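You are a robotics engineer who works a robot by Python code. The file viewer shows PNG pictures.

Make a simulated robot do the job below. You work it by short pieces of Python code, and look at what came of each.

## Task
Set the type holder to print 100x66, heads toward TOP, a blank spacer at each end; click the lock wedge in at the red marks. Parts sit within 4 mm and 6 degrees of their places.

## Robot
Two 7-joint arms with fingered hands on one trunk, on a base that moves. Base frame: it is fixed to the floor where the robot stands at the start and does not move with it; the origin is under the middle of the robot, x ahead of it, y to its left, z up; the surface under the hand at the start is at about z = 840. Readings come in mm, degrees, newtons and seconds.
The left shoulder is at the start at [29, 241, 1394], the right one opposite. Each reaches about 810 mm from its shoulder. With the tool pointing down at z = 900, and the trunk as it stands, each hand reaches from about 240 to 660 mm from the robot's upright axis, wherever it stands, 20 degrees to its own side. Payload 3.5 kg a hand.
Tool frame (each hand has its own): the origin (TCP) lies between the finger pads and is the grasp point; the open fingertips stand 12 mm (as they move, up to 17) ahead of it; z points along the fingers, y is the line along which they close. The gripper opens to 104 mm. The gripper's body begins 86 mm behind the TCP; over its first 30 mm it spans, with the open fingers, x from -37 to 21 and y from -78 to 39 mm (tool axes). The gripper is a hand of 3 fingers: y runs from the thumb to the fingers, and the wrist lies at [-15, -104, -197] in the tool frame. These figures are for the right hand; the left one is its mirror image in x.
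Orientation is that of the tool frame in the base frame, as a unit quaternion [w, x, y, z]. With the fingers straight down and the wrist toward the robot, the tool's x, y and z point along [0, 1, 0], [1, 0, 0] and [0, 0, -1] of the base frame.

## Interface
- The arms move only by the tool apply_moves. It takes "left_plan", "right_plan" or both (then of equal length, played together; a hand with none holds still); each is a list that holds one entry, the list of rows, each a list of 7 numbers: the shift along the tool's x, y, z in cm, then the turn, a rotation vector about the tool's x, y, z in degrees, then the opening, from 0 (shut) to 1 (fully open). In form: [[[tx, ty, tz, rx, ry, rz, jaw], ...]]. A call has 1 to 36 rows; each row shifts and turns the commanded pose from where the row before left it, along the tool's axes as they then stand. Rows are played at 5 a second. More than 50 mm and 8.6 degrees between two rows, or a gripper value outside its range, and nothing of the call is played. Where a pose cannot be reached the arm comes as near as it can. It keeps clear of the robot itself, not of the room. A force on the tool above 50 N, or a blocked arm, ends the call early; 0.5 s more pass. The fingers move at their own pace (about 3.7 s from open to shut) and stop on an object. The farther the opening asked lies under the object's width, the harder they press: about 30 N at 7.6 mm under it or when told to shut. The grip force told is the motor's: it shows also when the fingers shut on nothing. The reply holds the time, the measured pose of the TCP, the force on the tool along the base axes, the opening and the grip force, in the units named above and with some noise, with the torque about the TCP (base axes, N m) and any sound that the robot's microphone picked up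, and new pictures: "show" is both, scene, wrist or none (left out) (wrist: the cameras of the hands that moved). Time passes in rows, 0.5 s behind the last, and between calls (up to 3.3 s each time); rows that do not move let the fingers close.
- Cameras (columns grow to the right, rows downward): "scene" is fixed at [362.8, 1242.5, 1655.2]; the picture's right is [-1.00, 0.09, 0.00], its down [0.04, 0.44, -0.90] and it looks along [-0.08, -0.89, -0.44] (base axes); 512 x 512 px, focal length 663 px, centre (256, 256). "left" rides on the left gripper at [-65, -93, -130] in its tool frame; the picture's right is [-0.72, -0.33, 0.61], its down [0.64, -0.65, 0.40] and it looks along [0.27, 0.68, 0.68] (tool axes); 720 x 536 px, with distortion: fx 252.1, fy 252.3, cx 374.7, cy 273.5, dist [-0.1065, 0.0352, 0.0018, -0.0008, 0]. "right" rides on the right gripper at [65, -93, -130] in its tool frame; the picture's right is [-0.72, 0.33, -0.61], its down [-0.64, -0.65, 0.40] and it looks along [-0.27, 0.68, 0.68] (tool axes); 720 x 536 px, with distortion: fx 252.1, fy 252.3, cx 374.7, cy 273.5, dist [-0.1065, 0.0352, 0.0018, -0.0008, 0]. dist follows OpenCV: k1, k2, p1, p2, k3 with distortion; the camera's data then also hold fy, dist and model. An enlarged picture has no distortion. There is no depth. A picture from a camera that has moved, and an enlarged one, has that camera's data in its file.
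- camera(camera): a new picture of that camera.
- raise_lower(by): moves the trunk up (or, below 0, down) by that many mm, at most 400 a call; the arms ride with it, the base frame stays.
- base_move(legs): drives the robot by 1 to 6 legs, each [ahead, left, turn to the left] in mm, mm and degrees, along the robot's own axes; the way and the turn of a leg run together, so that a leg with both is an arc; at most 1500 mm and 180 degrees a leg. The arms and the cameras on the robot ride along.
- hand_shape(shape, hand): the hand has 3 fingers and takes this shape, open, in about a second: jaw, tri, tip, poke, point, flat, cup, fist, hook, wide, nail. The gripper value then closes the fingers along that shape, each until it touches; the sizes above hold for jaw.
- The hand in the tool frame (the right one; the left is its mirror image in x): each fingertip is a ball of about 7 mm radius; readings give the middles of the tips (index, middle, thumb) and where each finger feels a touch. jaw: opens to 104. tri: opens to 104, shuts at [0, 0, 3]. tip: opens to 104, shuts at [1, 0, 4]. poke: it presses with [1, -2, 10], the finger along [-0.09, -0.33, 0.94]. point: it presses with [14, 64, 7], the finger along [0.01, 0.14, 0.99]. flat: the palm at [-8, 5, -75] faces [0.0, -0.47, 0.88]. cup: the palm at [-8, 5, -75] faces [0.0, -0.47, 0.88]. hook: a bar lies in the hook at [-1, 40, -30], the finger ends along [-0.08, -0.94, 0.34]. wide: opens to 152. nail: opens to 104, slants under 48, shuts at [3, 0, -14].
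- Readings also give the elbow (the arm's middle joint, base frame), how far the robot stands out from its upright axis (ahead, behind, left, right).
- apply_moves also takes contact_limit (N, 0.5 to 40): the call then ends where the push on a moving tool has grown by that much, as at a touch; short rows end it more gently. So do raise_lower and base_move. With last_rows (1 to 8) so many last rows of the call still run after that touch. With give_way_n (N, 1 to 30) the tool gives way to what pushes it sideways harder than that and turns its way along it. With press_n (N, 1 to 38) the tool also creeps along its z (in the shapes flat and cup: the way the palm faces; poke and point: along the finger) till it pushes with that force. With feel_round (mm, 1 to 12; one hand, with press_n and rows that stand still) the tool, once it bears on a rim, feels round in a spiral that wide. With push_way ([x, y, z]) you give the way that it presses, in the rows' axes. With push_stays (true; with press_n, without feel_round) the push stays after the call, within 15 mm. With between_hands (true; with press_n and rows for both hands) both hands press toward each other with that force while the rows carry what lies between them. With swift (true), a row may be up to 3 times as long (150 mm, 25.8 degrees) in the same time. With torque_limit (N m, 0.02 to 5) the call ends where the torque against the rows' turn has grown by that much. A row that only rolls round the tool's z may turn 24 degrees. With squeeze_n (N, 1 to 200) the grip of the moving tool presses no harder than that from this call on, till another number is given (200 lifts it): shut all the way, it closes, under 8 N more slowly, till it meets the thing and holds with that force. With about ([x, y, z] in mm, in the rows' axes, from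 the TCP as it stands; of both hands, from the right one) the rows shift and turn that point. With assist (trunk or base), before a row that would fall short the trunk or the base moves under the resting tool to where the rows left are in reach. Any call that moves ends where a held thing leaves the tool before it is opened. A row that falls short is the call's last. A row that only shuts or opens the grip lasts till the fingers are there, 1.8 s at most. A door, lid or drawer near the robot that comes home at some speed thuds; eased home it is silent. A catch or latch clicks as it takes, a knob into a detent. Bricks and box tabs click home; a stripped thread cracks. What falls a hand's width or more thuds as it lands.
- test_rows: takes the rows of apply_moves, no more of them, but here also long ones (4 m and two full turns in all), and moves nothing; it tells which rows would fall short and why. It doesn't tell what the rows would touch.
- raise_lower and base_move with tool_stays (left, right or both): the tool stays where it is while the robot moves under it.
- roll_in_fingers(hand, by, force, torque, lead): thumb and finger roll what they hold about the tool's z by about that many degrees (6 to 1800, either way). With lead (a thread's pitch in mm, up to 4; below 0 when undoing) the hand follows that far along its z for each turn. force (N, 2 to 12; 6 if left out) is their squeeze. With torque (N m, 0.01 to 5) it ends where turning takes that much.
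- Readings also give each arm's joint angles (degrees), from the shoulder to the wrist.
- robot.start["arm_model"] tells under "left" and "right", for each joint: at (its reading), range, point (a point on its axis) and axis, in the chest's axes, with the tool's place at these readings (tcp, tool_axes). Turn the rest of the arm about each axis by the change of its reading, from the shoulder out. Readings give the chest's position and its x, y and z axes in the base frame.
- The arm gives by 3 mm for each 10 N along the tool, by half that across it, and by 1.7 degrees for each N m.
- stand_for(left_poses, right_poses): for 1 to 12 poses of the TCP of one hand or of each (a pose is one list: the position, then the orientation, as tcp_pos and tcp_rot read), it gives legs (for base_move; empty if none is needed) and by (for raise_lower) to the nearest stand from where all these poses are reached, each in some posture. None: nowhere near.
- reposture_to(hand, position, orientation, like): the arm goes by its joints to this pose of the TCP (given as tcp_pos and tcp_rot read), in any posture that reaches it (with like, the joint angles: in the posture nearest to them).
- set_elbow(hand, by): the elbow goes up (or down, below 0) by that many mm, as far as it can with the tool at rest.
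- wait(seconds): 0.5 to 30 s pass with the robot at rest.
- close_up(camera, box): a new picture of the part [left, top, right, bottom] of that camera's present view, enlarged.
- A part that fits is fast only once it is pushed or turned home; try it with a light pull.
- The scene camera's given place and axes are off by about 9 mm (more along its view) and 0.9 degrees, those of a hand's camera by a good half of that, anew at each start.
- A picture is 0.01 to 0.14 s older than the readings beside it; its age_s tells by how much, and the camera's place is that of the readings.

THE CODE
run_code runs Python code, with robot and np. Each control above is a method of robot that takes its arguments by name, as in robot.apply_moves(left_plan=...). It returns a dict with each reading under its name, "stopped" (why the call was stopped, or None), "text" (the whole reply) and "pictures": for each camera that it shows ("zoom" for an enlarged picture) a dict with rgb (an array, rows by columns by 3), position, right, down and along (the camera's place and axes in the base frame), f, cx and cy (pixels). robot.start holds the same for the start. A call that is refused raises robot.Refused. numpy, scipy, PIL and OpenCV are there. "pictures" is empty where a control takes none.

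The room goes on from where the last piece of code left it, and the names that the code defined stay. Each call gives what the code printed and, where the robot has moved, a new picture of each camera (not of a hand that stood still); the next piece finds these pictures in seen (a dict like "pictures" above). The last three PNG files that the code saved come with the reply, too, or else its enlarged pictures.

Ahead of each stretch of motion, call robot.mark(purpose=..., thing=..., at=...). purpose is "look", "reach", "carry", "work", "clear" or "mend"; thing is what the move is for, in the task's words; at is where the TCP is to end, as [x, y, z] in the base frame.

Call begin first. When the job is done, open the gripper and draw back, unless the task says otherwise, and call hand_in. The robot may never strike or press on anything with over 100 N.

Request:
begin()

```text
The code runs in /workdir/runs/start0.
clock: 0.0
left_tcp_pos: [457.5, 265.0, 1153.2]
left_tcp_rot: [0.0, 0.708, 0.707, 0.0]
left_wrist_force: [0.1, 0.2, -0.3]
left_moment: [0.02, 0.02, 0.02]
left_opening: 103.7
left_gripper_force: 0.0
left_shape: jaw
left_fingertips: [[-6.1, 58.1, 3.7], [10.8, 59.0, 3.7], [-0.2, -58.9, 2.5]]
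left_joint angles: [26.8, 27.5, -9.7, 122.7, 25.0, -103.7, 22.7]
left_elbow: [170.3, 375.5, 1162.2]
right_tcp_pos: [444.2, -126.2, 1166.8]
right_tcp_rot: [-0.001, 0.707, 0.707, 0.0]
right_wrist_force: [-0.7, -0.3, -0.2]
right_moment: [-0.03, -0.02, 0.03]
right_opening: 103.7
right_gripper_force: 0.2
right_shape: jaw
right_fingertips: [[5.8, 58.7, 3.3], [-11.1, 58.7, 4.4], [0.4, -59.3, 2.4]]
right_joint angles: [31.9, 5.1, -24.5, 123.1, 2.1, -115.1, 25.8]
right_elbow: [202.6, -258.2, 1146.6]
trunk travel left (down, up): [-488.0, 266.0]
robot x, y, heading: [0.1, -3.4, 0.1]
stands out: [534.0, 240.0, 444.0, 320.0]
chest position: [9.4, -0.1, 1394.3]
chest axes: [[0.9997, 0.0, -0.026], [0.0, 1.0, 0.0], [0.026, 0.0, 0.9997]]
at 0 s; pictures: scene, right, left
```

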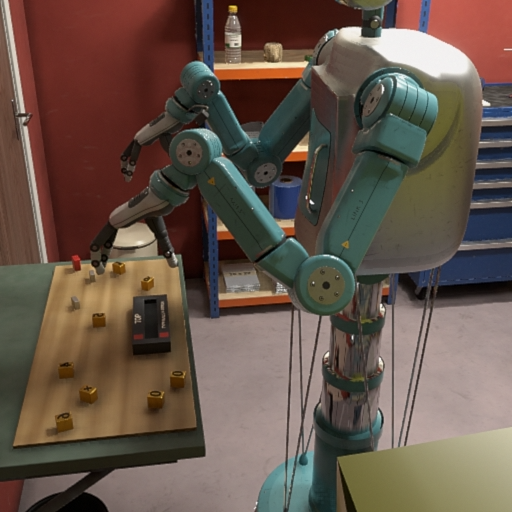

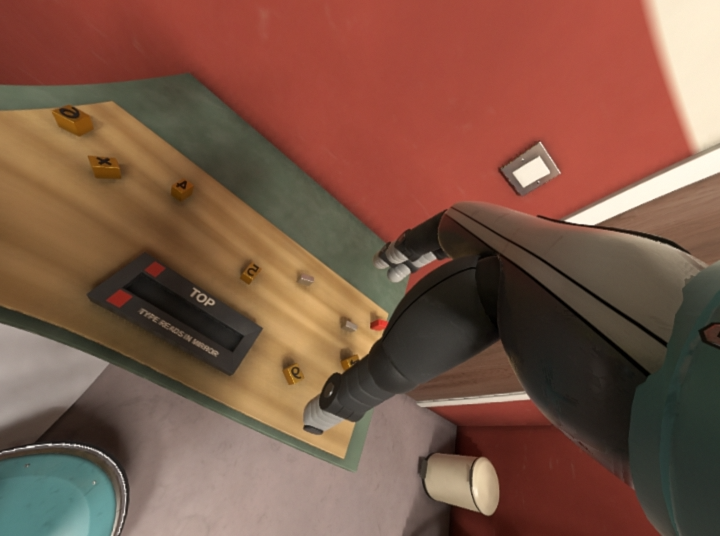

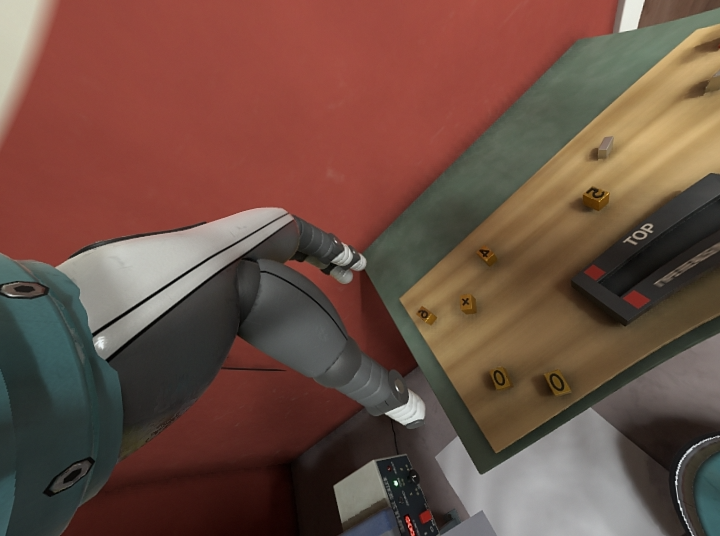

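```python
from PIL import Image
print(robot.start.keys())
for k,v in robot.start['pictures'].items():
    print(k,{a:(b if a!='rgb' else b.shape) for a,b in v.items()})
print(robot.start['arm_model'])
def zoom(cam,box,name=None):
    r=robot.close_up(camera=cam,box=box)
    p=r['pictures']['zoom']
    if name: Image.fromarray(p['rgb']).save(name)
    return p
z1=zoom('scene',[0,240,220,460],'a.png')
print({a:(b if a!='rgb' else b.shape) for a,b in z1.items()})
z2=zoom('scene',[60,245,180,365],'b.png')
z3=zoom('scene',[40,310,200,450],'c.png')
```

```text
dict_keys(['stopped', 'text', 'clock', 'left_tcp_pos', 'left_tcp_rot', 'left_wrist_force', 'left_moment', 'left_opening', 'left_gripper_force', 'left_shape', 'left_fingertips', 'left_joint angles', 'left_elbow', 'right_tcp_pos', 'right_tcp_rot', 'right_wrist_force', 'right_moment', 'right_opening', 'right_gripper_force', 'right_shape', 'right_fingertips', 'right_joint angles', 'right_elbow', 'trunk travel left (down, up)', 'robot x, y, heading', 'stands out', 'chest position', 'chest axes', 'pictures', 'arm_model'])
scene {'position': array([ 362.8, 1242.5, 1655.2]), 'right': array([-0.9961,  0.0888,  0.    ]), 'down': array([ 0.0394,  0.4424, -0.896 ]), 'along': array([-0.0795, -0.8924, -0.4441]), 'f': 663.0, 'cx': 256.0, 'cy': 256.0, 'age_s': 0.096, 'rgb': (512, 512, 3)}
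right {'position': array([ 352.1,  -62.8, 1296.2]), 'right': array([ 0.3262, -0.7195,  0.6132]), 'down': array([-0.6525, -0.6407, -0.4046]), 'along': array([ 0.684 , -0.2681, -0.6785]), 'f': 252.1, 'cx': 374.7, 'cy': 273.5, 'fy': 252.3, 'dist': array([-0.1065,  0.0352,  0.0018, -0.0008,  0.    ]), 'model': 'radial', 'age_s': 0.1, 'rgb': (536, 720, 3)}
left {'position': array([ 365. ,  200.5, 1283.3]), 'right': array([-0.3259, -0.719 , -0.6137]), 'down': array([-0.6525,  0.6409, -0.4044]), 'along': array([ 0.6842,  0.2686, -0.6781]), 'f': 252.1, 'cx': 374.7, 'cy': 273.5, 'fy': 252.3, 'dist': array([-0.1065,  0.0352,  0.0018, -0.0008,  0.    ]), 'model': 'radial', 'age_s': 0.101, 'rgb': (536, 720, 3)}
{'left': {'at': [26.8, 27.47, -9.7, 122.71, 25.04, -103.73, 22.71], 'range': [[-66.0, 170.0], [-23.0, 147.0], [-147.0, 147.0], [2.0, 144.0], [-164.0, 164.0], [-115.0, 115.0], [-172.0, 172.0]], 'point': [[20.0, 173.5, 0.0], [20.0, 240.5, 0.0], [56.2, 282.3, -71.7], [166.9, 375.3, -228.1], [240.1, 350.8, -175.1], [345.0, 279.8, -34.4], [379.2, 279.8, -77.4]], 'axis': [[0.0, -1.0, 0.0], [0.8926, 0.0, 0.4509], [-0.4001, -0.4613, 0.7919], [0.0547, -0.8746, -0.4818], [-0.5536, 0.375, -0.7436], [-0.3021, -0.9225, -0.2403], [-0.6224, 0.0, 0.7827]], 'slides': [False, False, False, False, False, False, False], 'tcp': [454.5, 264.7, -228.8], 'tool_axes': [[0.0, 1.0, 0.0], [0.9997, 0.0, 0.026], [0.026, 0.0, -0.9997]]}, 'right': {'at': [31.94, 5.1, -24.47, 123.14, 2.09, -115.05, 25.78], 'range': [[-66.0, 170.0], [-23.0, 147.0], [-147.0, 147.0], [2.0, 144.0], [-164.0, 164.0], [-115.0, 115.0], [-172.0, 172.0]], 'point': [[20.0, -173.5, 0.0], [20.0, -240.5, 0.0], [67.7, -248.6, -76.5], [201.7, -255.5, -242.0], [260.2, -216.0, -180.5], [331.2, -141.4, -21.6], [365.4, -141.4, -64.7]], 'axis':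 [[0.0, -1.0, 0.0], [-0.8486, 0.0, -0.5291], [0.527, -0.0888, -0.8452], [0.3087, -0.9066, 0.2878], [0.3749, 0.394, 0.8392], [0.3404, -0.9005, 0.2707], [0.6224, 0.0, -0.7827]], 'slides': [False, False, False, False, False, False, False], 'tcp': [440.7, -126.3, -216.1], 'tool_axes': [[0.0001, 1.0, 0.0], [0.9997, -0.0001, 0.0261], [0.0261, 0.0, -0.9997]]}}
{'position': array([ 362.8, 1242.5, 1655.2]), 'right': array([-0.9961,  0.0888,  0.    ]), 'down': array([ 0.0394,  0.4424, -0.896 ]), 'along': array([-0.0795, -0.8924, -0.4441]), 'f': 1543.0, 'cx': 595.8, 'cy': 37.2, 'age_s': 0.096, 'rgb': (512, 512, 3)}
at 0 s; pictures: a.png, b.png, c.png
```

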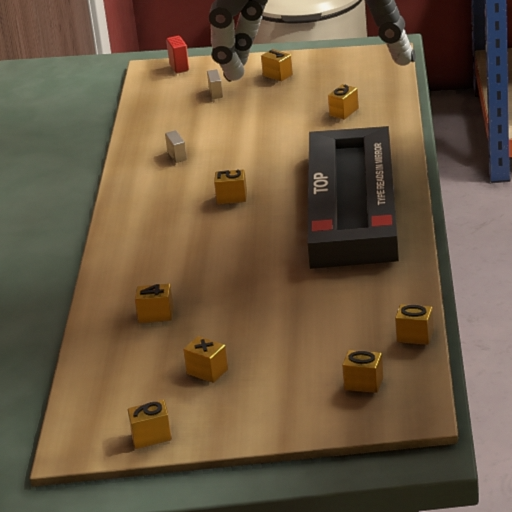

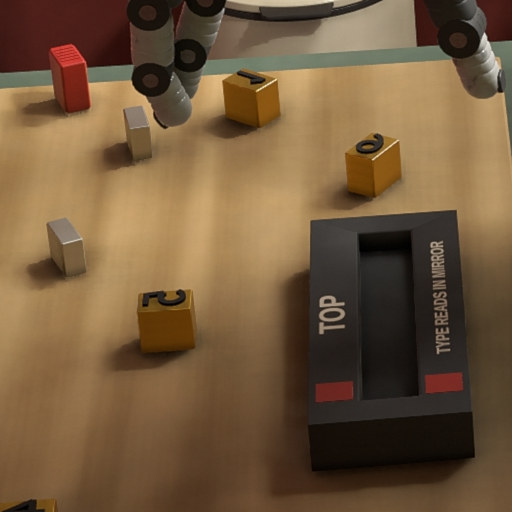

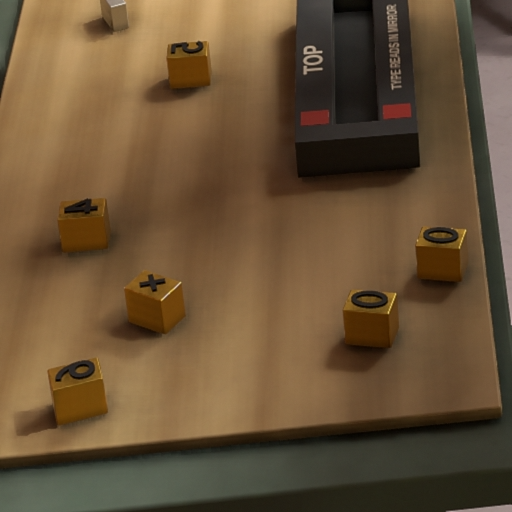

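```python
def montage(ims,cols,name,sz=None):
    ims=[Image.fromarray(i) if isinstance(i,np.ndarray) else i for i in ims]
    if sz: ims=[i.resize(sz,Image.LANCZOS) for i in ims]
    w=max(i.width for i in ims);h=max(i.height for i in ims)
    rows=(len(ims)+cols-1)//cols
    M=Image.new('RGB',(w*cols,h*rows))
    for k,i in enumerate(ims): M.paste(i,((k%cols)*w,(k//cols)*h))
    M.save(name)
sc={'one':(119,268),'sixR':(147,283),'five':(99,320),'four':(66,370),'x':(88,394),'sixL':(64,422),'zeroA':(156,400),'zeroB':(178,379),'sp1':(75,302),'sp2':(92,276),'wedge':(76,263)}
ZS={}
for k,(u,v) in sc.items():
    ZS[k]=zoom('scene',[u-20,v-20,u+20,v+20])
print(ZS['x']['f'],ZS['x']['rgb'].shape)
ks=list(sc)
montage([ZS[k]['rgb'] for k in ks[:6]],3,'a.png')
montage([ZS[k]['rgb'] for k in ks[6:]],3,'b.png')
```

```text
8486.7 (512, 512, 3)
at 0 s; pictures: a.png, b.png
```

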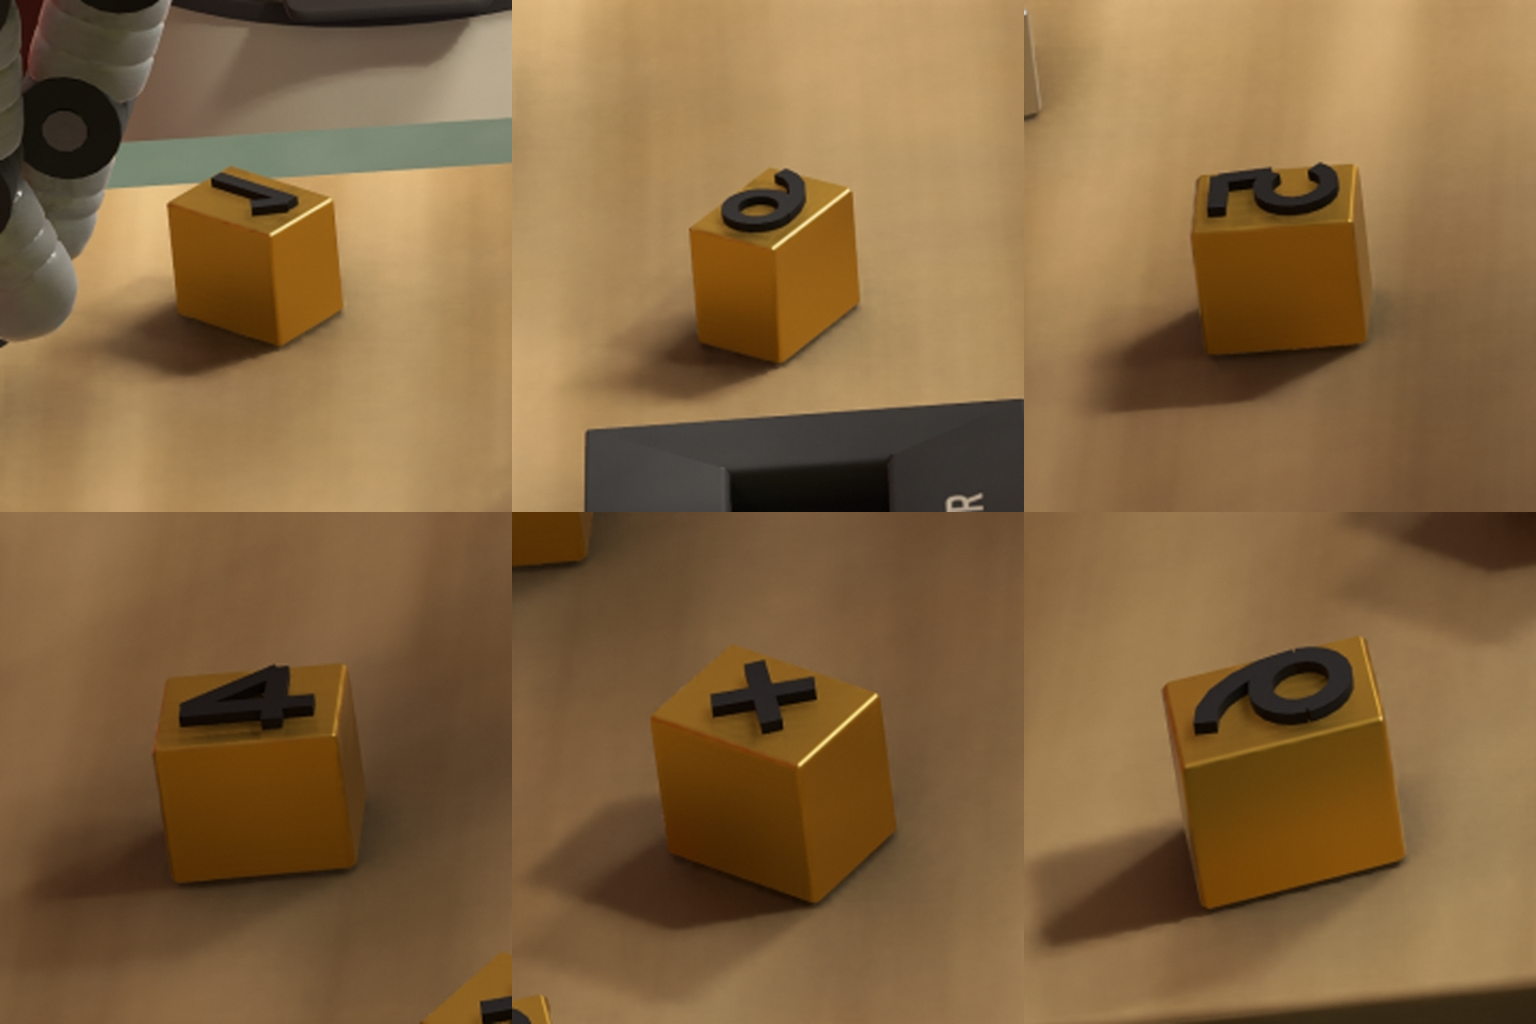

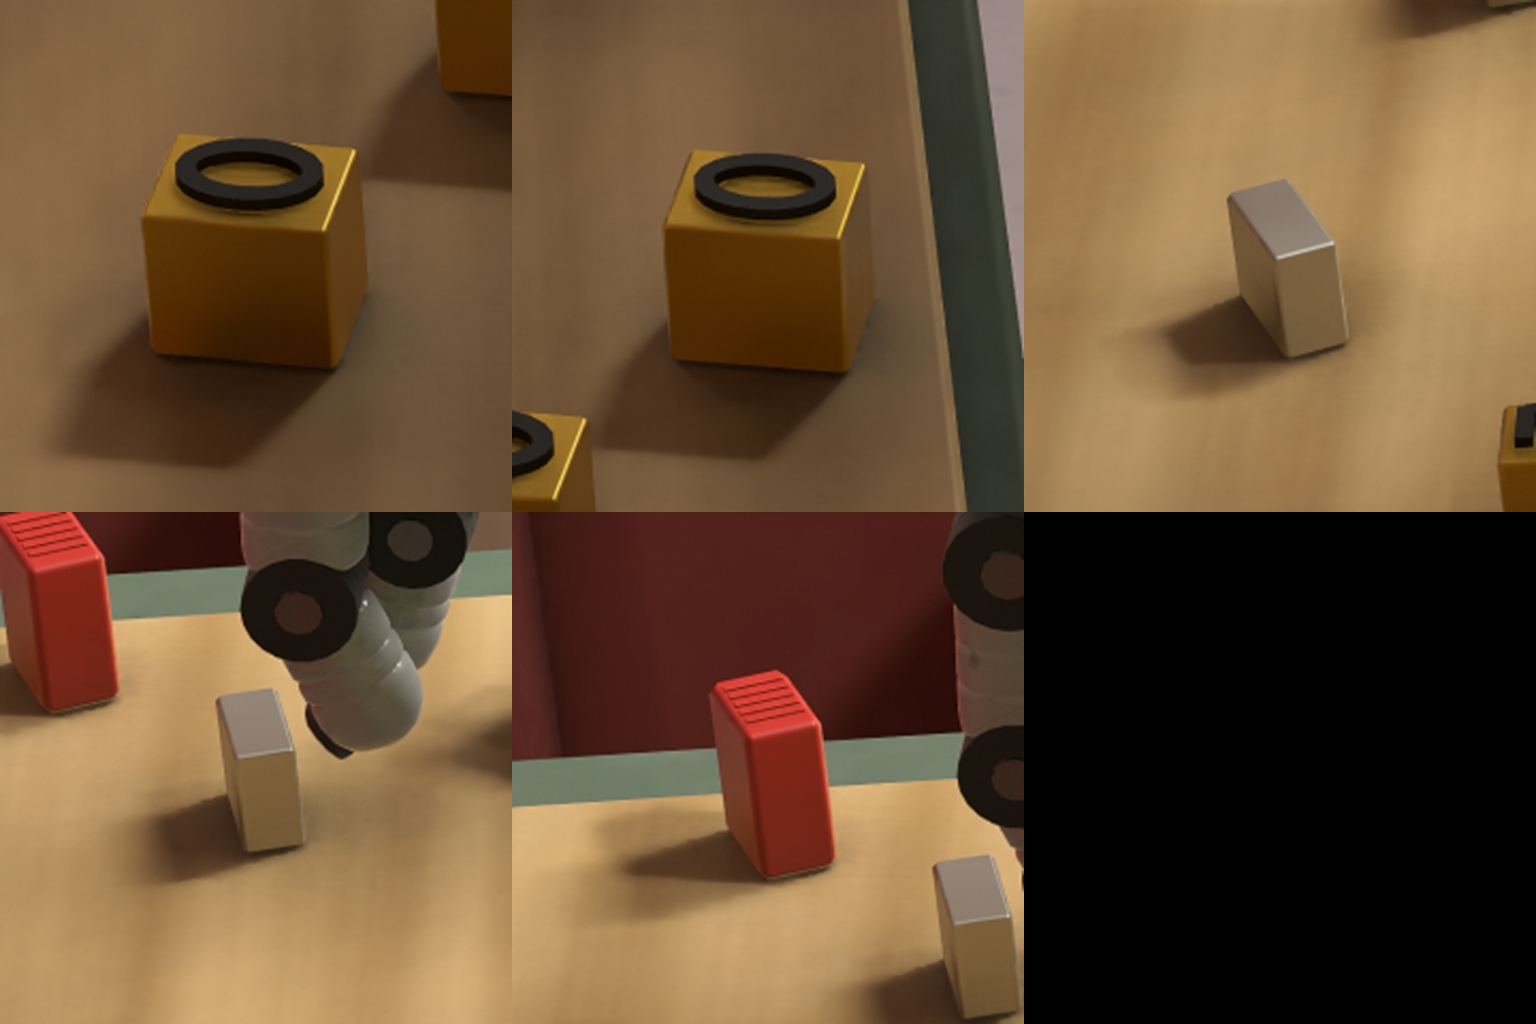

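```python
lc={'five':(596,198),'four':(485,256),'x':(467,304),'sixL':(426,315),'zeroA':(500,379),'zeroB':(557,383),'sp1':(605,148)}
rc={'five':(250,272),'four':(182,189),'x':(104,166),'zeroA':(72,120),'sixR':(293,374),'sp1':(305,279),'sp2':(349,324),'wedge':(379,324),'one':(350,362)}
ZL={};ZR={}
for k,(u,v) in lc.items(): ZL[k]=zoom('left',[u-25,v-25,u+25,v+25])
for k,(u,v) in rc.items(): ZR[k]=zoom('right',[u-25,v-25,u+25,v+25])
print({a:(b if a!='rgb' else b.shape) for a,b in ZL['x'].items()})
montage([ZL[k]['rgb'] for k in lc],4,'a.png',(400,400))
montage([ZR[k]['rgb'] for k in rc],4,'b.png',(400,400))
```

```text
{'position': array([ 365. ,  200.5, 1283.3]), 'right': array([-0.3259, -0.719 , -0.6137]), 'down': array([-0.6525,  0.6409, -0.4044]), 'along': array([ 0.6842,  0.2686, -0.6781]), 'f': 2650.3, 'cx': -630.4, 'cy': -58.2, 'age_s': 0.101, 'rgb': (540, 720, 3)}
at 0 s; pictures: a.png, b.png
```

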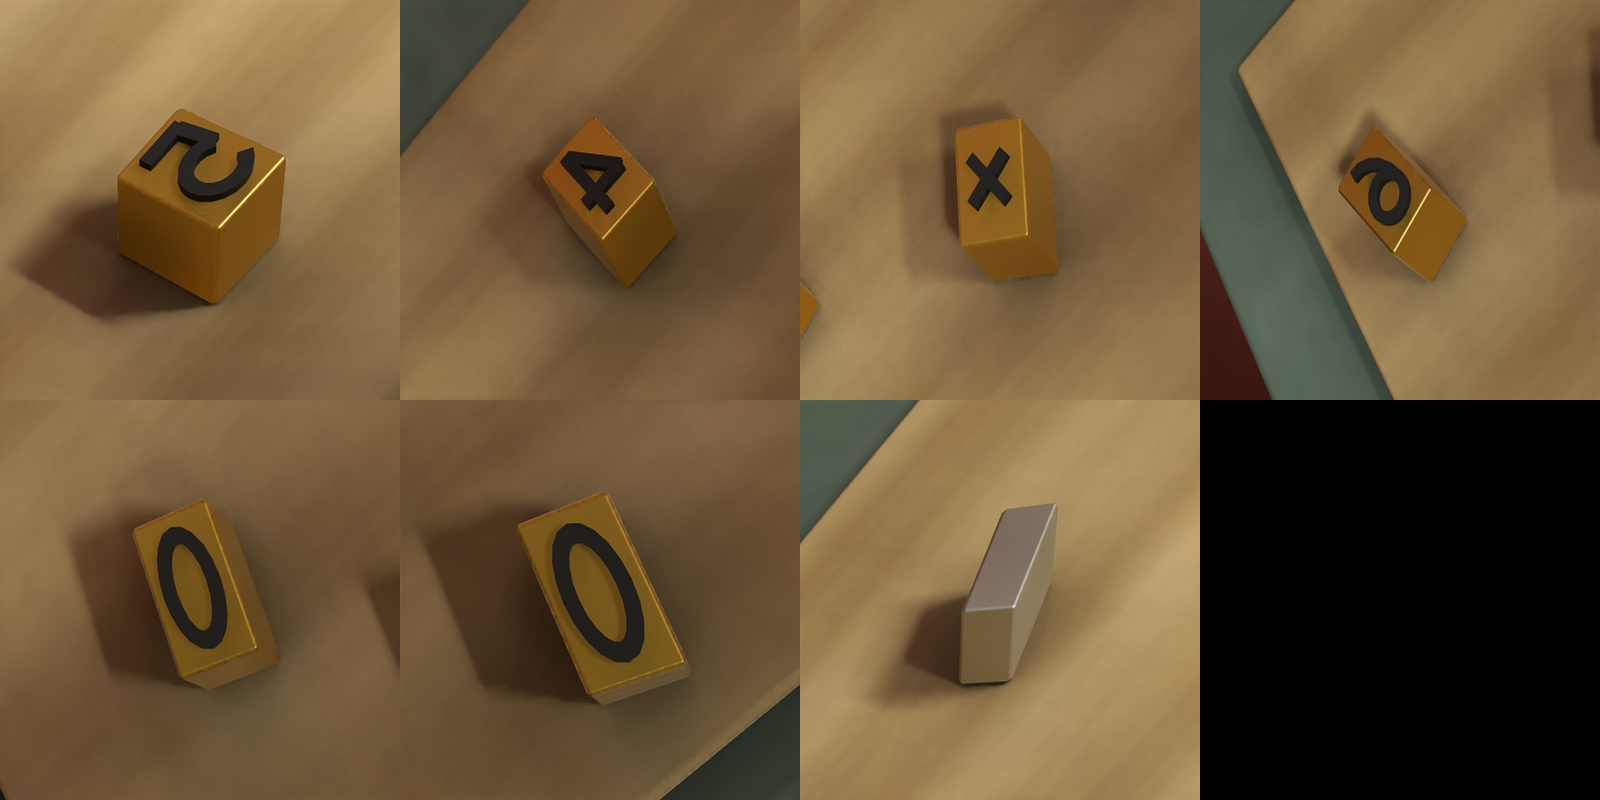

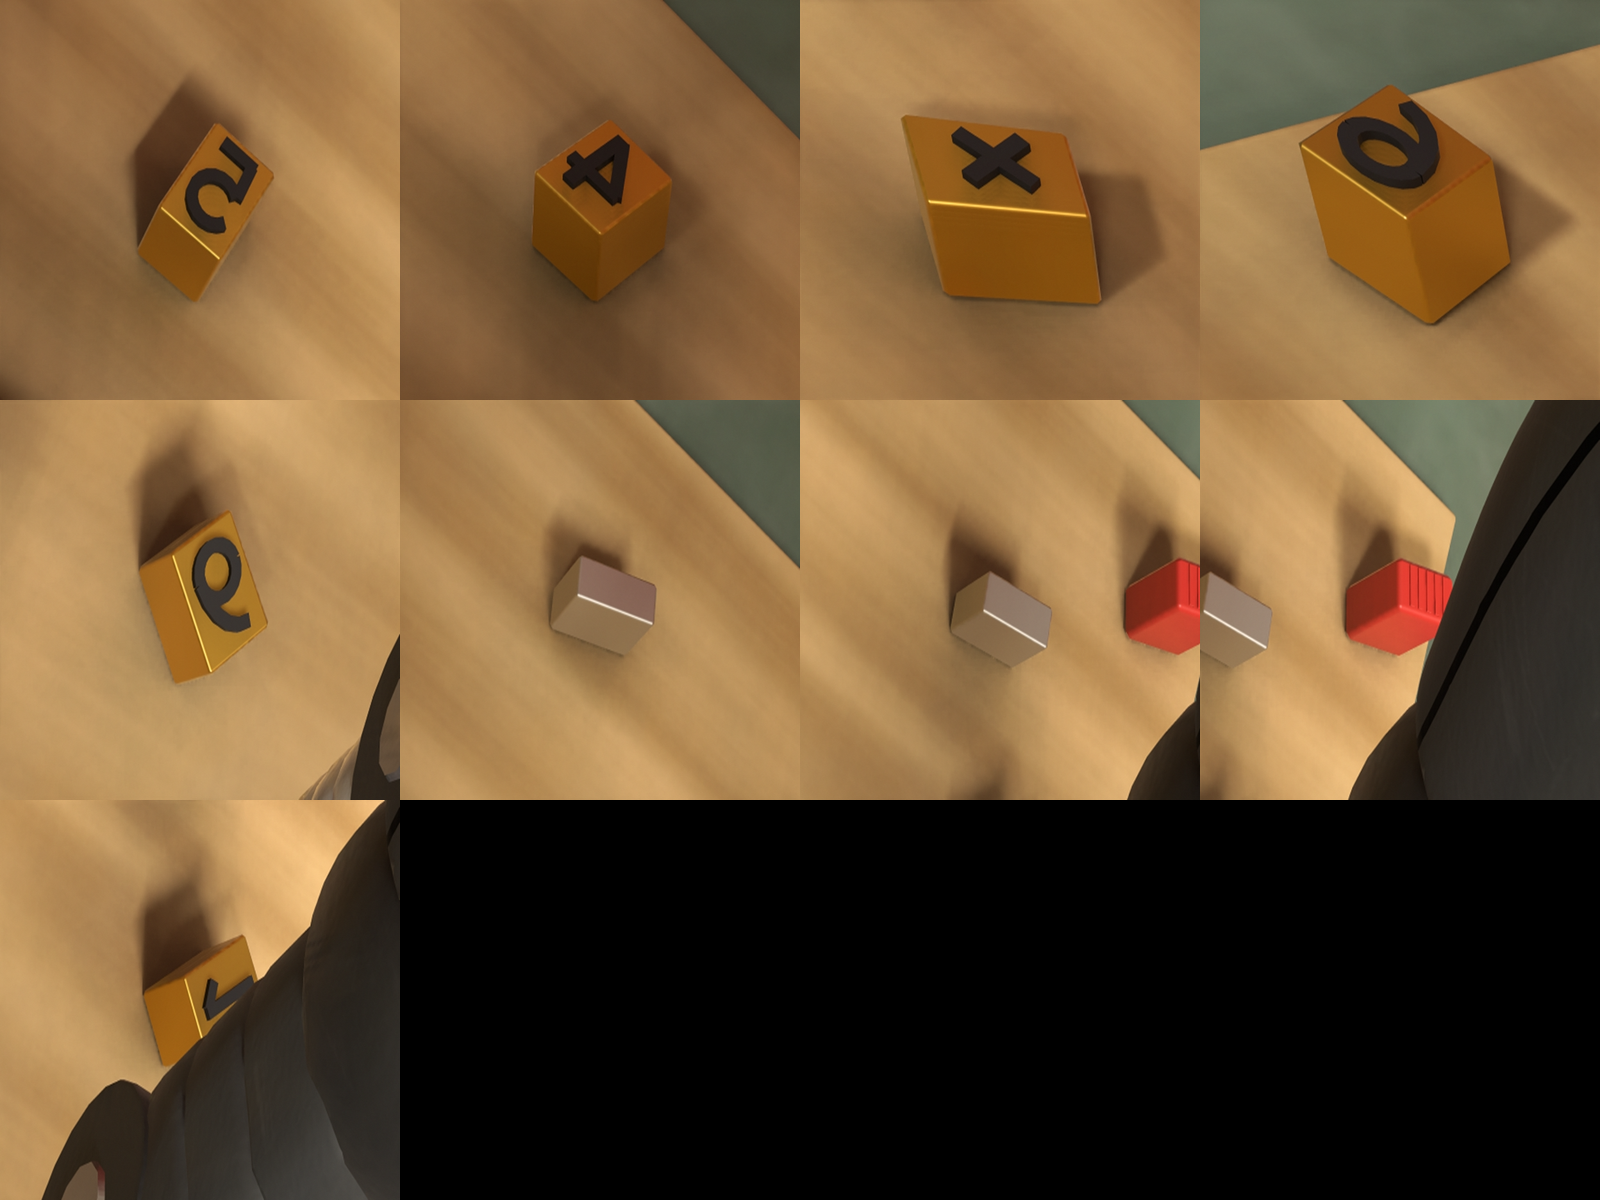

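```python
HS=zoom('scene',[115,285,190,360],'a.png')
HL=zoom('left',[560,165,720,335],'b.png')
HR=zoom('right',[80,240,275,385],'c.png')
for p in (HS,HL,HR): print(p['f'],p['cx'],p['cy'],p['rgb'].shape)
```

```text
4526.2 962.6 -198.0 (512, 512, 3)
734.8 -466.1 347.1 (540, 720, 3)
832.4 1054.8 134.1 (540, 720, 3)
at 0 s; pictures: a.png, b.png, c.png
```

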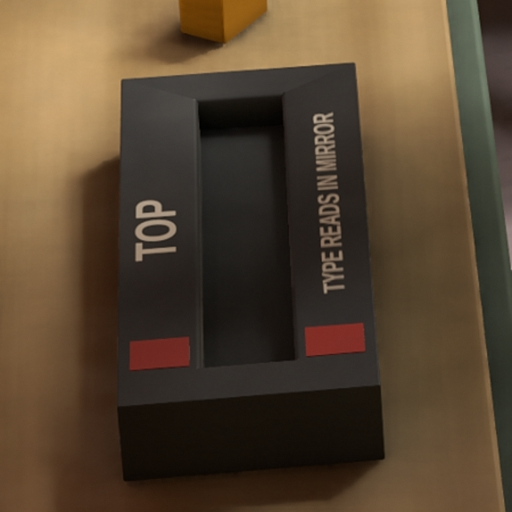

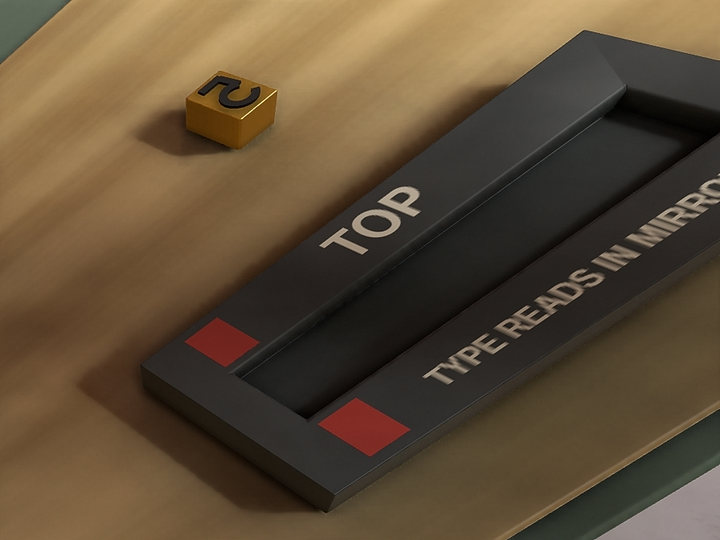

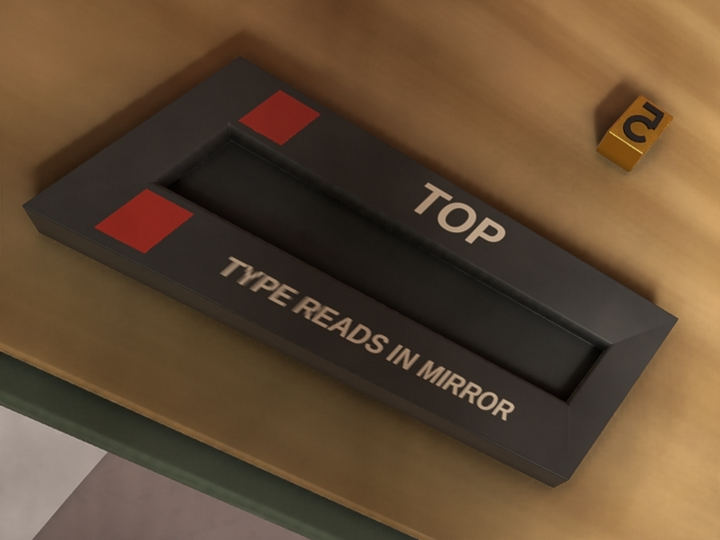

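```python
import cv2
from scipy.spatial.transform import Rotation as Rot
from scipy.optimize import least_squares
def camR(p):
    R=np.array([p['right'],p['down'],p['along']],float).T
    U,_,Vt=np.linalg.svd(R); return U@Vt
def ray(p,u,v):
    if p.get('dist') is not None:
        K=np.array([[p['f'],0,p['cx']],[0,p['fy'],p['cy']],[0,0,1]])
        x,y=cv2.undistortPointsIter(np.array([[[u,v]]],float),K,np.array(p['dist']),None,None,(3,100,1e-9))[0,0]
    else: x,y=(u-p['cx'])/p['f'],(v-p['cy'])/p['f']
    d=camR(p)@np.array([x,y,1]); return np.array(p['position'],float),d/np.linalg.norm(d)
def onz(p,u,v,z):
    o,d=ray(p,u,v); return o+d*(z-o[2])/d[2]
def tri(obs):
    A=np.zeros((3,3));b=np.zeros(3);rs=[ray(*o) for o in obs]
    for o,d in rs:
        M=np.eye(3)-np.outer(d,d);A+=M;b+=M@o
    X=np.linalg.solve(A,b)
    return X,[round(float(np.linalg.norm(np.cross(X-o,d))),1) for o,d in rs]
np.set_printoptions(precision=2,suppress=True,linewidth=160)
pts={
'o_far_left':[(HS,118,406),(HL,141,365),(HR,240,57)],
'o_near_left':[(HS,379,385),(HL,334,495),(HR,23,206)],
'o_far_right':[(HS,121,80),(HL,584,30),(HR,678,319)],
'o_near_right':[(HS,355,63),(HR,568,481)],
'redfar_a':[(HS,130,370),(HL,185,341),(HR,279,90)],
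'redfar_b':[(HS,130,342),(HL,217,318),(HR,319,114)],
'redfar_c':[(HS,189,337),(HL,259,343),(HR,280,145)],
'redfar_d':[(HS,190,365),(HL,226,367),(HR,239,120)],
'rednear_a':[(HS,306,356),(HL,318,424),(HR,147,189)],
'rednear_b':[(HS,305,328),(HL,356,398),(HR,193,215)],
'rednear_c':[(HS,363,323),(HL,410,429),(HR,144,253)],
'rednear_d':[(HS,365,351),(HL,371,457),(HR,95,226)],
}
for k,o in pts.items():
    print(k,*tri(o), tri(o[1:]) if len(o)==3 else '')
```

```text
o_far_left [500.22  98.66 891.98] [13.5, 4.3, 9.2] (array([493.31,  99.09, 891.35]), [2.4, 2.4])
o_near_left [422.89  93.73 893.23] [13.4, 4.0, 9.6] (array([416.7,  94.3, 889.2]), [2.9, 2.9])
o_far_right [513.46 -96.73 890.52] [14.9, 5.9, 9.0] (array([506.7 , -95.99, 887.44]), [1.5, 1.5])
o_near_right [ 437.69 -101.58  894.52] [11.7, 11.7] 
redfar_a [497.97  80.41 892.69] [13.5, 4.3, 9.3] (array([490.93,  80.86, 892.47]), [2.5, 2.5])
redfar_b [498.94  65.   892.39] [13.8, 4.6, 9.2] (array([492.03,  65.57, 891.38]), [2.3, 2.3])
redfar_c [481.24  63.95 892.75] [13.7, 4.5, 9.2] (array([474.78,  64.51, 890.53]), [2.4, 2.4])
redfar_d [480.28  79.29 893.01] [13.3, 4.4, 8.9] (array([473.78,  79.77, 891.62]), [2.3, 2.3])
rednear_a [445.25  76.93 893.34] [13.5, 4.3, 9.3] (array([438.96,  77.4 , 890.42]), [2.6, 2.6])
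rednear_b [446.07  61.41 893.18] [13.7, 4.3, 9.5] (array([439.79,  61.86, 889.77]), [2.7, 2.7])
rednear_c [428.61  60.39 893.78] [13.5, 4.1, 9.5] (array([422.46,  60.78, 889.76]), [2.8, 2.8])
rednear_d [427.6   76.03 894.  ] [13.4, 4.4, 9.1] (array([421.39,  76.46, 890.56]), [2.4, 2.4])
at 0 s; pictures: none, as the robot has not moved
```

```python
FS1=zoom('scene',[80,205,190,285])
FS2=zoom('scene',[110,130,200,200])
FL1=zoom('left',[315,235,385,295]);FL2=zoom('left',[370,375,440,435])
FR1=zoom('right',[360,230,430,290]);FR2=zoom('right',[285,380,355,440])
def q2R(q): return Rot.from_quat([q[1],q[2],q[3],q[0]]).as_matrix()
def proj0(p,X):
    c=camR(p).T@(np.array(X,float)-p['position']); return np.array([p['cx']+p['f']*c[0]/c[2],p['cy']+p['f']*c[1]/c[2]]),c[2]
S=robot.start
def tipsW(r,h): return np.array(r[h+'_tcp_pos'])+np.array(r[h+'_fingertips'])@q2R(r[h+'_tcp_rot']).T
def drawtips(p,hs,r=S):
    im=p['rgb'].copy()
    for h in hs:
        for X in tipsW(r,h):
            uv,d=proj0(p,X)
            cv2.circle(im,tuple(int(a) for a in uv),int(7*p['f']/d),(0,255,0),1)
    return im
montage([drawtips(FS1,['left']),drawtips(FS2,['right'])],2,'a.png')
montage([drawtips(FL1,['left']),drawtips(FL2,['left']),drawtips(FR1,['right']),drawtips(FR2,['right'])],2,'b.png')
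```

```text
at 0 s; pictures: a.png, b.png
```

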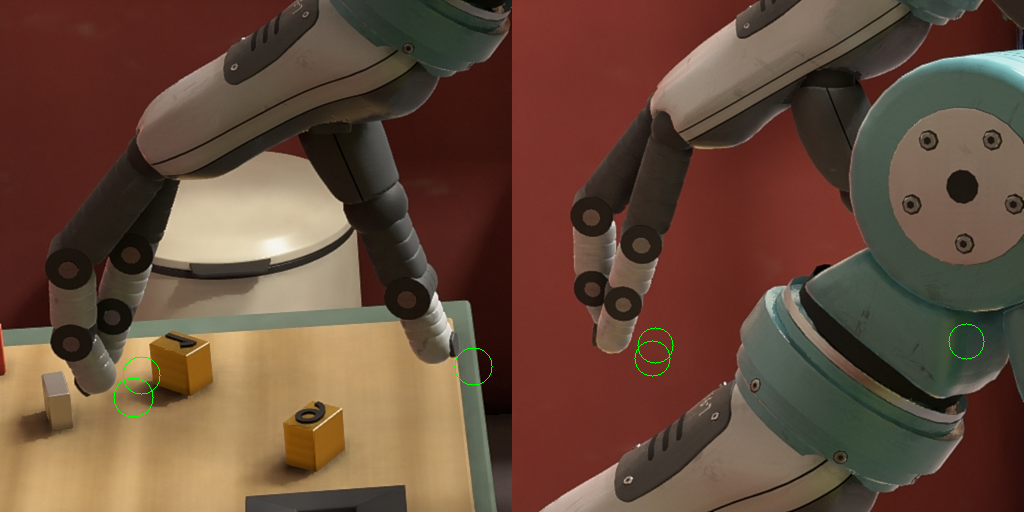

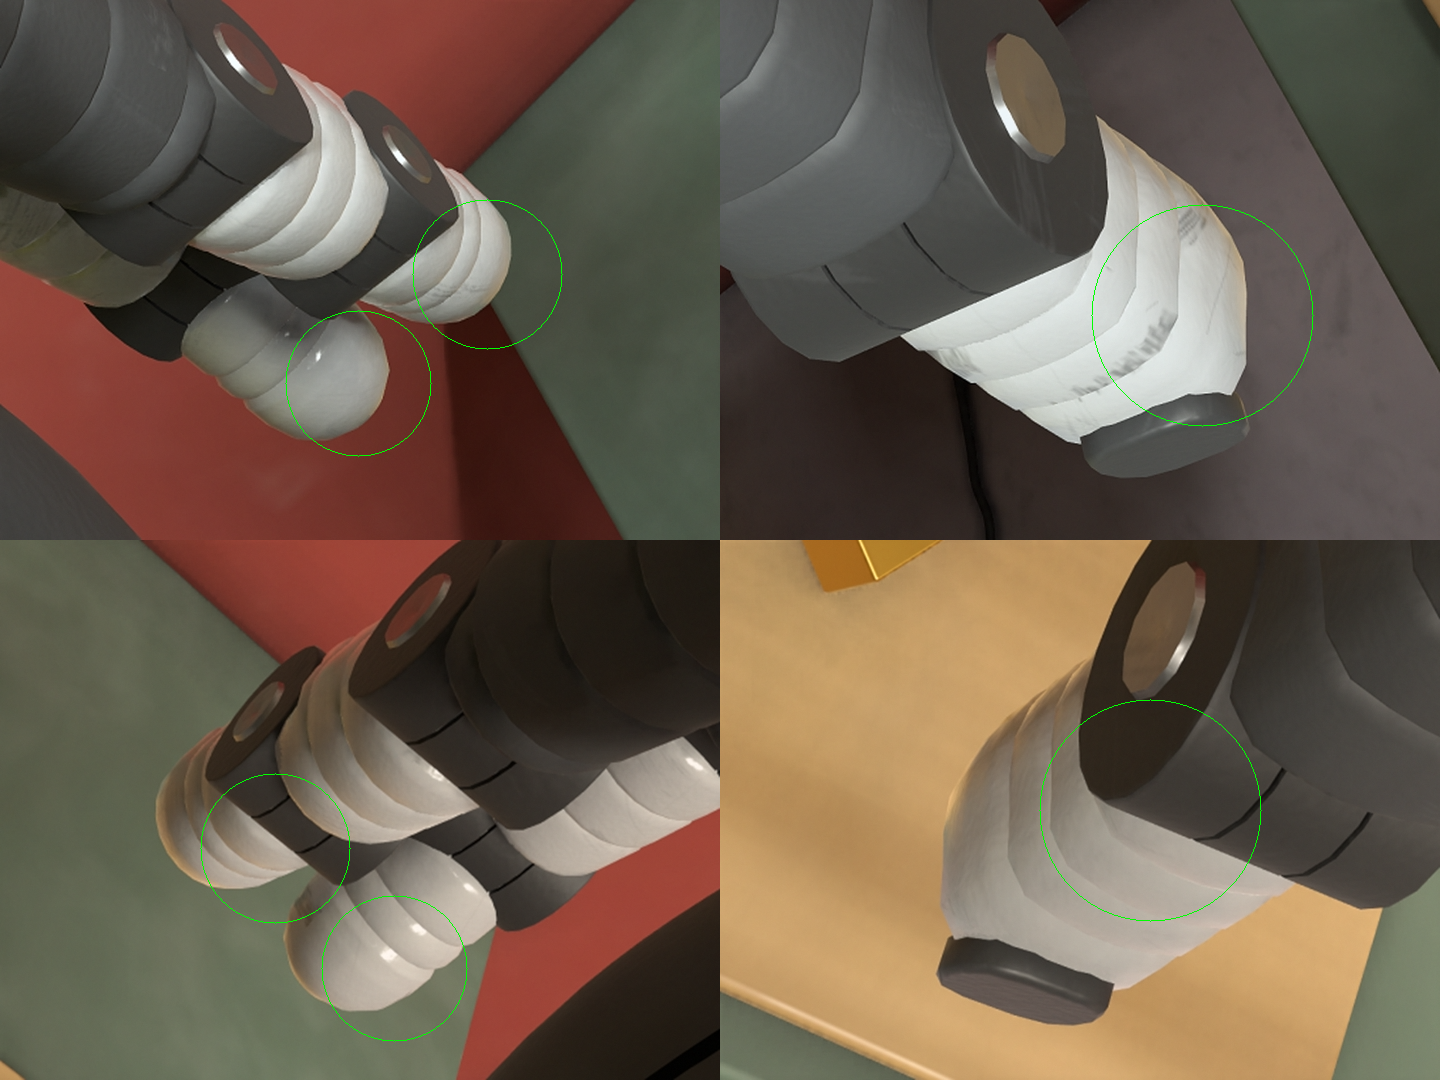

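```python
for d,c in ((ZS,'scene'),(ZL,'left'),(ZR,'right')):
    for p in d.values(): p['cam']=c
ZR['sixL']=ZR.pop('zeroA')
for p in (HS,FS1,FS2): p['cam']='scene'
for p in (HL,FL1,FL2): p['cam']='left'
for p in (HR,FR1,FR2): p['cam']='right'
CAL={c:np.zeros(6) for c in ('scene','left','right')}
def campose(p,cal=None):
    c=(cal or CAL)[p['cam']]
    if '_R' not in p: p['_R']=camR(p)
    R=p['_R']
    return np.array(p['position'])+R@c[:3], R@Rot.from_rotvec(np.radians(c[3:])).as_matrix()
def proj(p,X,cal=None):
    o,R=campose(p,cal); c=(np.atleast_2d(X)-o)@R
    return np.c_[p['cx']+p['f']*c[:,0]/c[:,2],p['cy']+p['f']*c[:,1]/c[:,2]],c[:,2]
def ray(p,u,v):
    o,R=campose(p); d=R@np.array([(u-p['cx'])/p['f'],(v-p['cy'])/p['f'],1]); return o,d/np.linalg.norm(d)
def off(l,ox,oy,sx=1,sy=1): return [((u-ox)*sx,(v-oy)*sy) for u,v in l]
clk=[] # name, pic, level, uv
def add(n,p,top,bot,ox,oy,sx=1,sy=1):
    for uv in off(top,ox,oy,sx,sy): clk.append((n,p,1,uv))
    for uv in off(bot,ox,oy,sx,sy): clk.append((n,p,0,uv))
add('one',ZS['one'],[(167,204),(230,165),(332,198),(272,235)],[(178,314),(281,348),(343,309)],0,0)
add('sixR',ZS['sixR'],[(689,229),(773,167),(851,187),(773,248)],[(699,342),(780,365),(860,303)],512,0)
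add('five',ZS['five'],[(1197,177),(1356,164),(1353,221),(1191,234)],[(1207,355),(1366,343)],1024,0)
add('four',ZS['four'],[(166,679),(346,663),(336,736),(154,751)],[(174,884),(356,867)],0,512)
add('x',ZS['x'],[(651,717),(732,644),(879,694),(799,766)],[(669,855),(816,904),(896,830)],512,512)
add('sixL',ZS['sixL'],[(1162,686),(1365,636),(1383,718),(1184,767)],[(1205,909),(1406,860)],1024,512)
add('zeroA',ZS['zeroA'],[(178,135),(357,149),(325,231),(143,217)],[(152,353),(337,368),(368,289)],0,0)
add('zeroB',ZS['zeroB'],[(693,151),(866,163),(839,238),(664,226)],[(671,359),(847,373),(875,297)],512,0)
add('sp1',ZS['sp1'],[(1227,195),(1285,179),(1334,243),(1276,258)],[(1290,358),(1348,342),(1240,295)],1024,0)
add('sp2',ZS['sp2'],[(216,696),(275,688),(293,749),(234,757)],[(247,853),(304,845)],0,512)
add('wedge',ZS['wedge'],[(709,684),(780,669),(821,722),(749,738)],[(766,880),(835,865),(728,825)],512,512)
a=(1.8,1.35)
add('five',ZL['five'],[(180,108),(286,156),(219,228),(118,177)],[(118,252),(216,304),(281,236)],0,0,*a)
add('four',ZL['four'],[(595,116),(654,180),(602,240),(542,174)],[(627,289),(677,232)],400,0,*a)
add('x',ZL['x'],[(956,128),(1022,117),(1028,235),(960,245)],[(1059,272),(995,282)],800,0,*a)
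add('sixL',ZL['sixL'],[(1375,127),(1431,189),(1394,252),(1338,190)],[(1466,219),(1431,282)],1200,0,*a)
add('zeroA',ZL['zeroA'],[(133,528),(205,499),(257,648),(182,680)],[(281,659),(209,690)],0,400,*a)
add('zeroB',ZL['zeroB'],[(518,524),(607,491),(685,661),(591,696)],[],400,400,*a)
add('sp1',ZL['sp1'],[(1003,511),(1057,503),(1015,606),(962,612)],[(960,685),(1011,681)],800,400,*a)
add('five',ZR['five'],[(216,123),(274,175),(220,259),(161,207)],[(137,252),(194,303)],0,0,*a)
add('four',ZR['four'],[(608,119),(672,180),(600,235),(534,173)],[(533,245),(596,302),(665,249)],400,0,*a)
add('x',ZR['x'],[(902,116),(1066,134),(1087,215),(928,202)],[(945,295),(1101,304)],800,0,*a)
add('sixL',ZR['sixL'],[(1390,84),(1492,158),(1406,218),(1300,143)],[(1330,259),(1432,325),(1510,264)],1200,0,*a)
add('sixR',ZR['sixR'],[(172,554),(231,511),(268,624),(211,672)],[(139,570),(176,684)],0,400,*a)
add('sp1',ZR['sp1'],[(582,556),(656,584),(654,624),(577,595)],[(551,626),(625,656)],400,400,*a)
add('sp2',ZR['sp2'],[(990,571),(1052,607),(1046,647),(984,610)],[(951,631),(1011,668)],800,400,*a)
add('one',ZR['one'],[(185,978),(243,935)],[(144,992)],0,800,*a)
add('wedge',ZR['wedge'],[(1399,558),(1398,606)],[(1346,634),(1399,656)],1200,400,*a)
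tL=tipsW(S,'left');tR=tipsW(S,'right')
tipobs=[(FS1,tL[1],(96,374),1),(FS1,tL[2],(435,343),1),(FS2,tR[0],(99,336),1),
        (FL1,tL[0],(437,250),.5),(FL1,tL[1],(316,369),.5),(FL2,tL[2],(413,320),1),
        (FR1,tR[0],(230,275),.5),(FR1,tR[1],(356,399),.5),(FR2,tR[2],(336,320),1)]
KIND={k:'t' for k in sc};KIND.update(sp1='s',sp2='s',wedge='w')
def rz(a):
    a=np.radians(a);return np.array([[np.cos(a),-np.sin(a),0],[np.sin(a),np.cos(a),0],[0,0,1]])
# stage 1: holder points + tips
names=list(pts)
def res1(v):
    cal={c:v[6*i:6*i+6] for i,c in enumerate(CAL)}
    r=[]
    for i,k in enumerate(names):
        X=np.r_[v[19+2*i:21+2*i],v[18]]
        for p,u,w in pts[k]:
            uv,d=proj(p,X,cal); r+=list((uv[0]-(u,w))*d[0]/p['f']/0.3)
    for p,X,o,s in tipobs:
        uv,d=proj(p,X,cal); r+=list((uv[0]-o)*d[0]/p['f']/s)
    for c in cal:
        r+=list(cal[c]/(np.array([6,6,9,.6,.6,.6])*(1 if c=='scene' else .55)))
    return np.array(r)
v0=np.r_[np.zeros(18),885,np.concatenate([tri(pts[k])[0][:2] for k in names])]
s=least_squares(res1,v0)
for i,c in enumerate(CAL): CAL[c]=s.x[6*i:6*i+6].copy()
print(CAL,s.x[18],np.sqrt(np.mean(s.fun**2)))
for i,k in enumerate(names): print(k,s.x[19+2*i:21+2*i])
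for n in ('five','x','sixL','sixR','sp1'):
    for z in (870,880):
        print(n,z,[np.mean([onz(p,*uv,z) for m,p,l,uv in clk if m==n and l==1 and p['cam']==c],0)[:2] for c in CAL if any(m==n and p['cam']==c for m,p,l,uv in clk)])
```

```text
{'scene': array([ 3.11,  5.05, -6.26, -0.11,  0.57, -0.3 ]), 'left': array([ 3.26,  1.17,  1.82, -0.07,  0.25, -0.52]), 'right': array([ 3.9 ,  1.55,  8.53, -0.32,  0.1 , -0.06])} 881.0666028617123 0.6277108749229301
o_far_left [497.9  93. ]
o_near_left [419.89  88.16]
o_far_right [ 510.64 -104.1 ]
o_near_right [ 432.09 -109.61]
redfar_a [495.68  74.45]
redfar_b [496.62  58.84]
redfar_c [478.86  57.77]
redfar_d [477.93  73.23]
rednear_a [442.5   70.93]
rednear_b [443.31  55.23]
rednear_c [425.67  54.16]
rednear_d [424.64  69.85]
five 870 [array([582.94, -44.73]), array([585.29, -35.49]), array([585.38, -29.78])]
five 880 [array([580.1, -28.2]), array([579.9 , -29.76]), array([580.  , -30.71])]
x 870 [array([572.65, 220.05]), array([574.78, 230.22]), array([575.51, 237.67])]
x 880 [array([569.94, 233.21]), array([569.65, 229.47]), array([570.36, 230.41])]
sixL 870 [array([605.18, 296.3 ]), array([607.27, 306.6 ]), array([608.86, 315.35])]
sixL 880 [array([602.06, 308.48]), array([601.34, 303.98]), array([602.92, 306.25])]
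sixR 870 [array([ 483.21, -207.66]), array([ 485.06, -192.04])]
sixR 880 [array([ 481.64, -189.05]), array([ 482.05, -189.13])]
sp1 870 [array([ 645.9 , -123.06]), array([ 647.67, -117.97]), array([ 647.33, -114.39])]
sp1 880 [array([ 642.26, -105.53]), array([ 640.75, -110.23]), array([ 640.48, -113.32])]
at 0 s; pictures: none, as the robot has not moved
```

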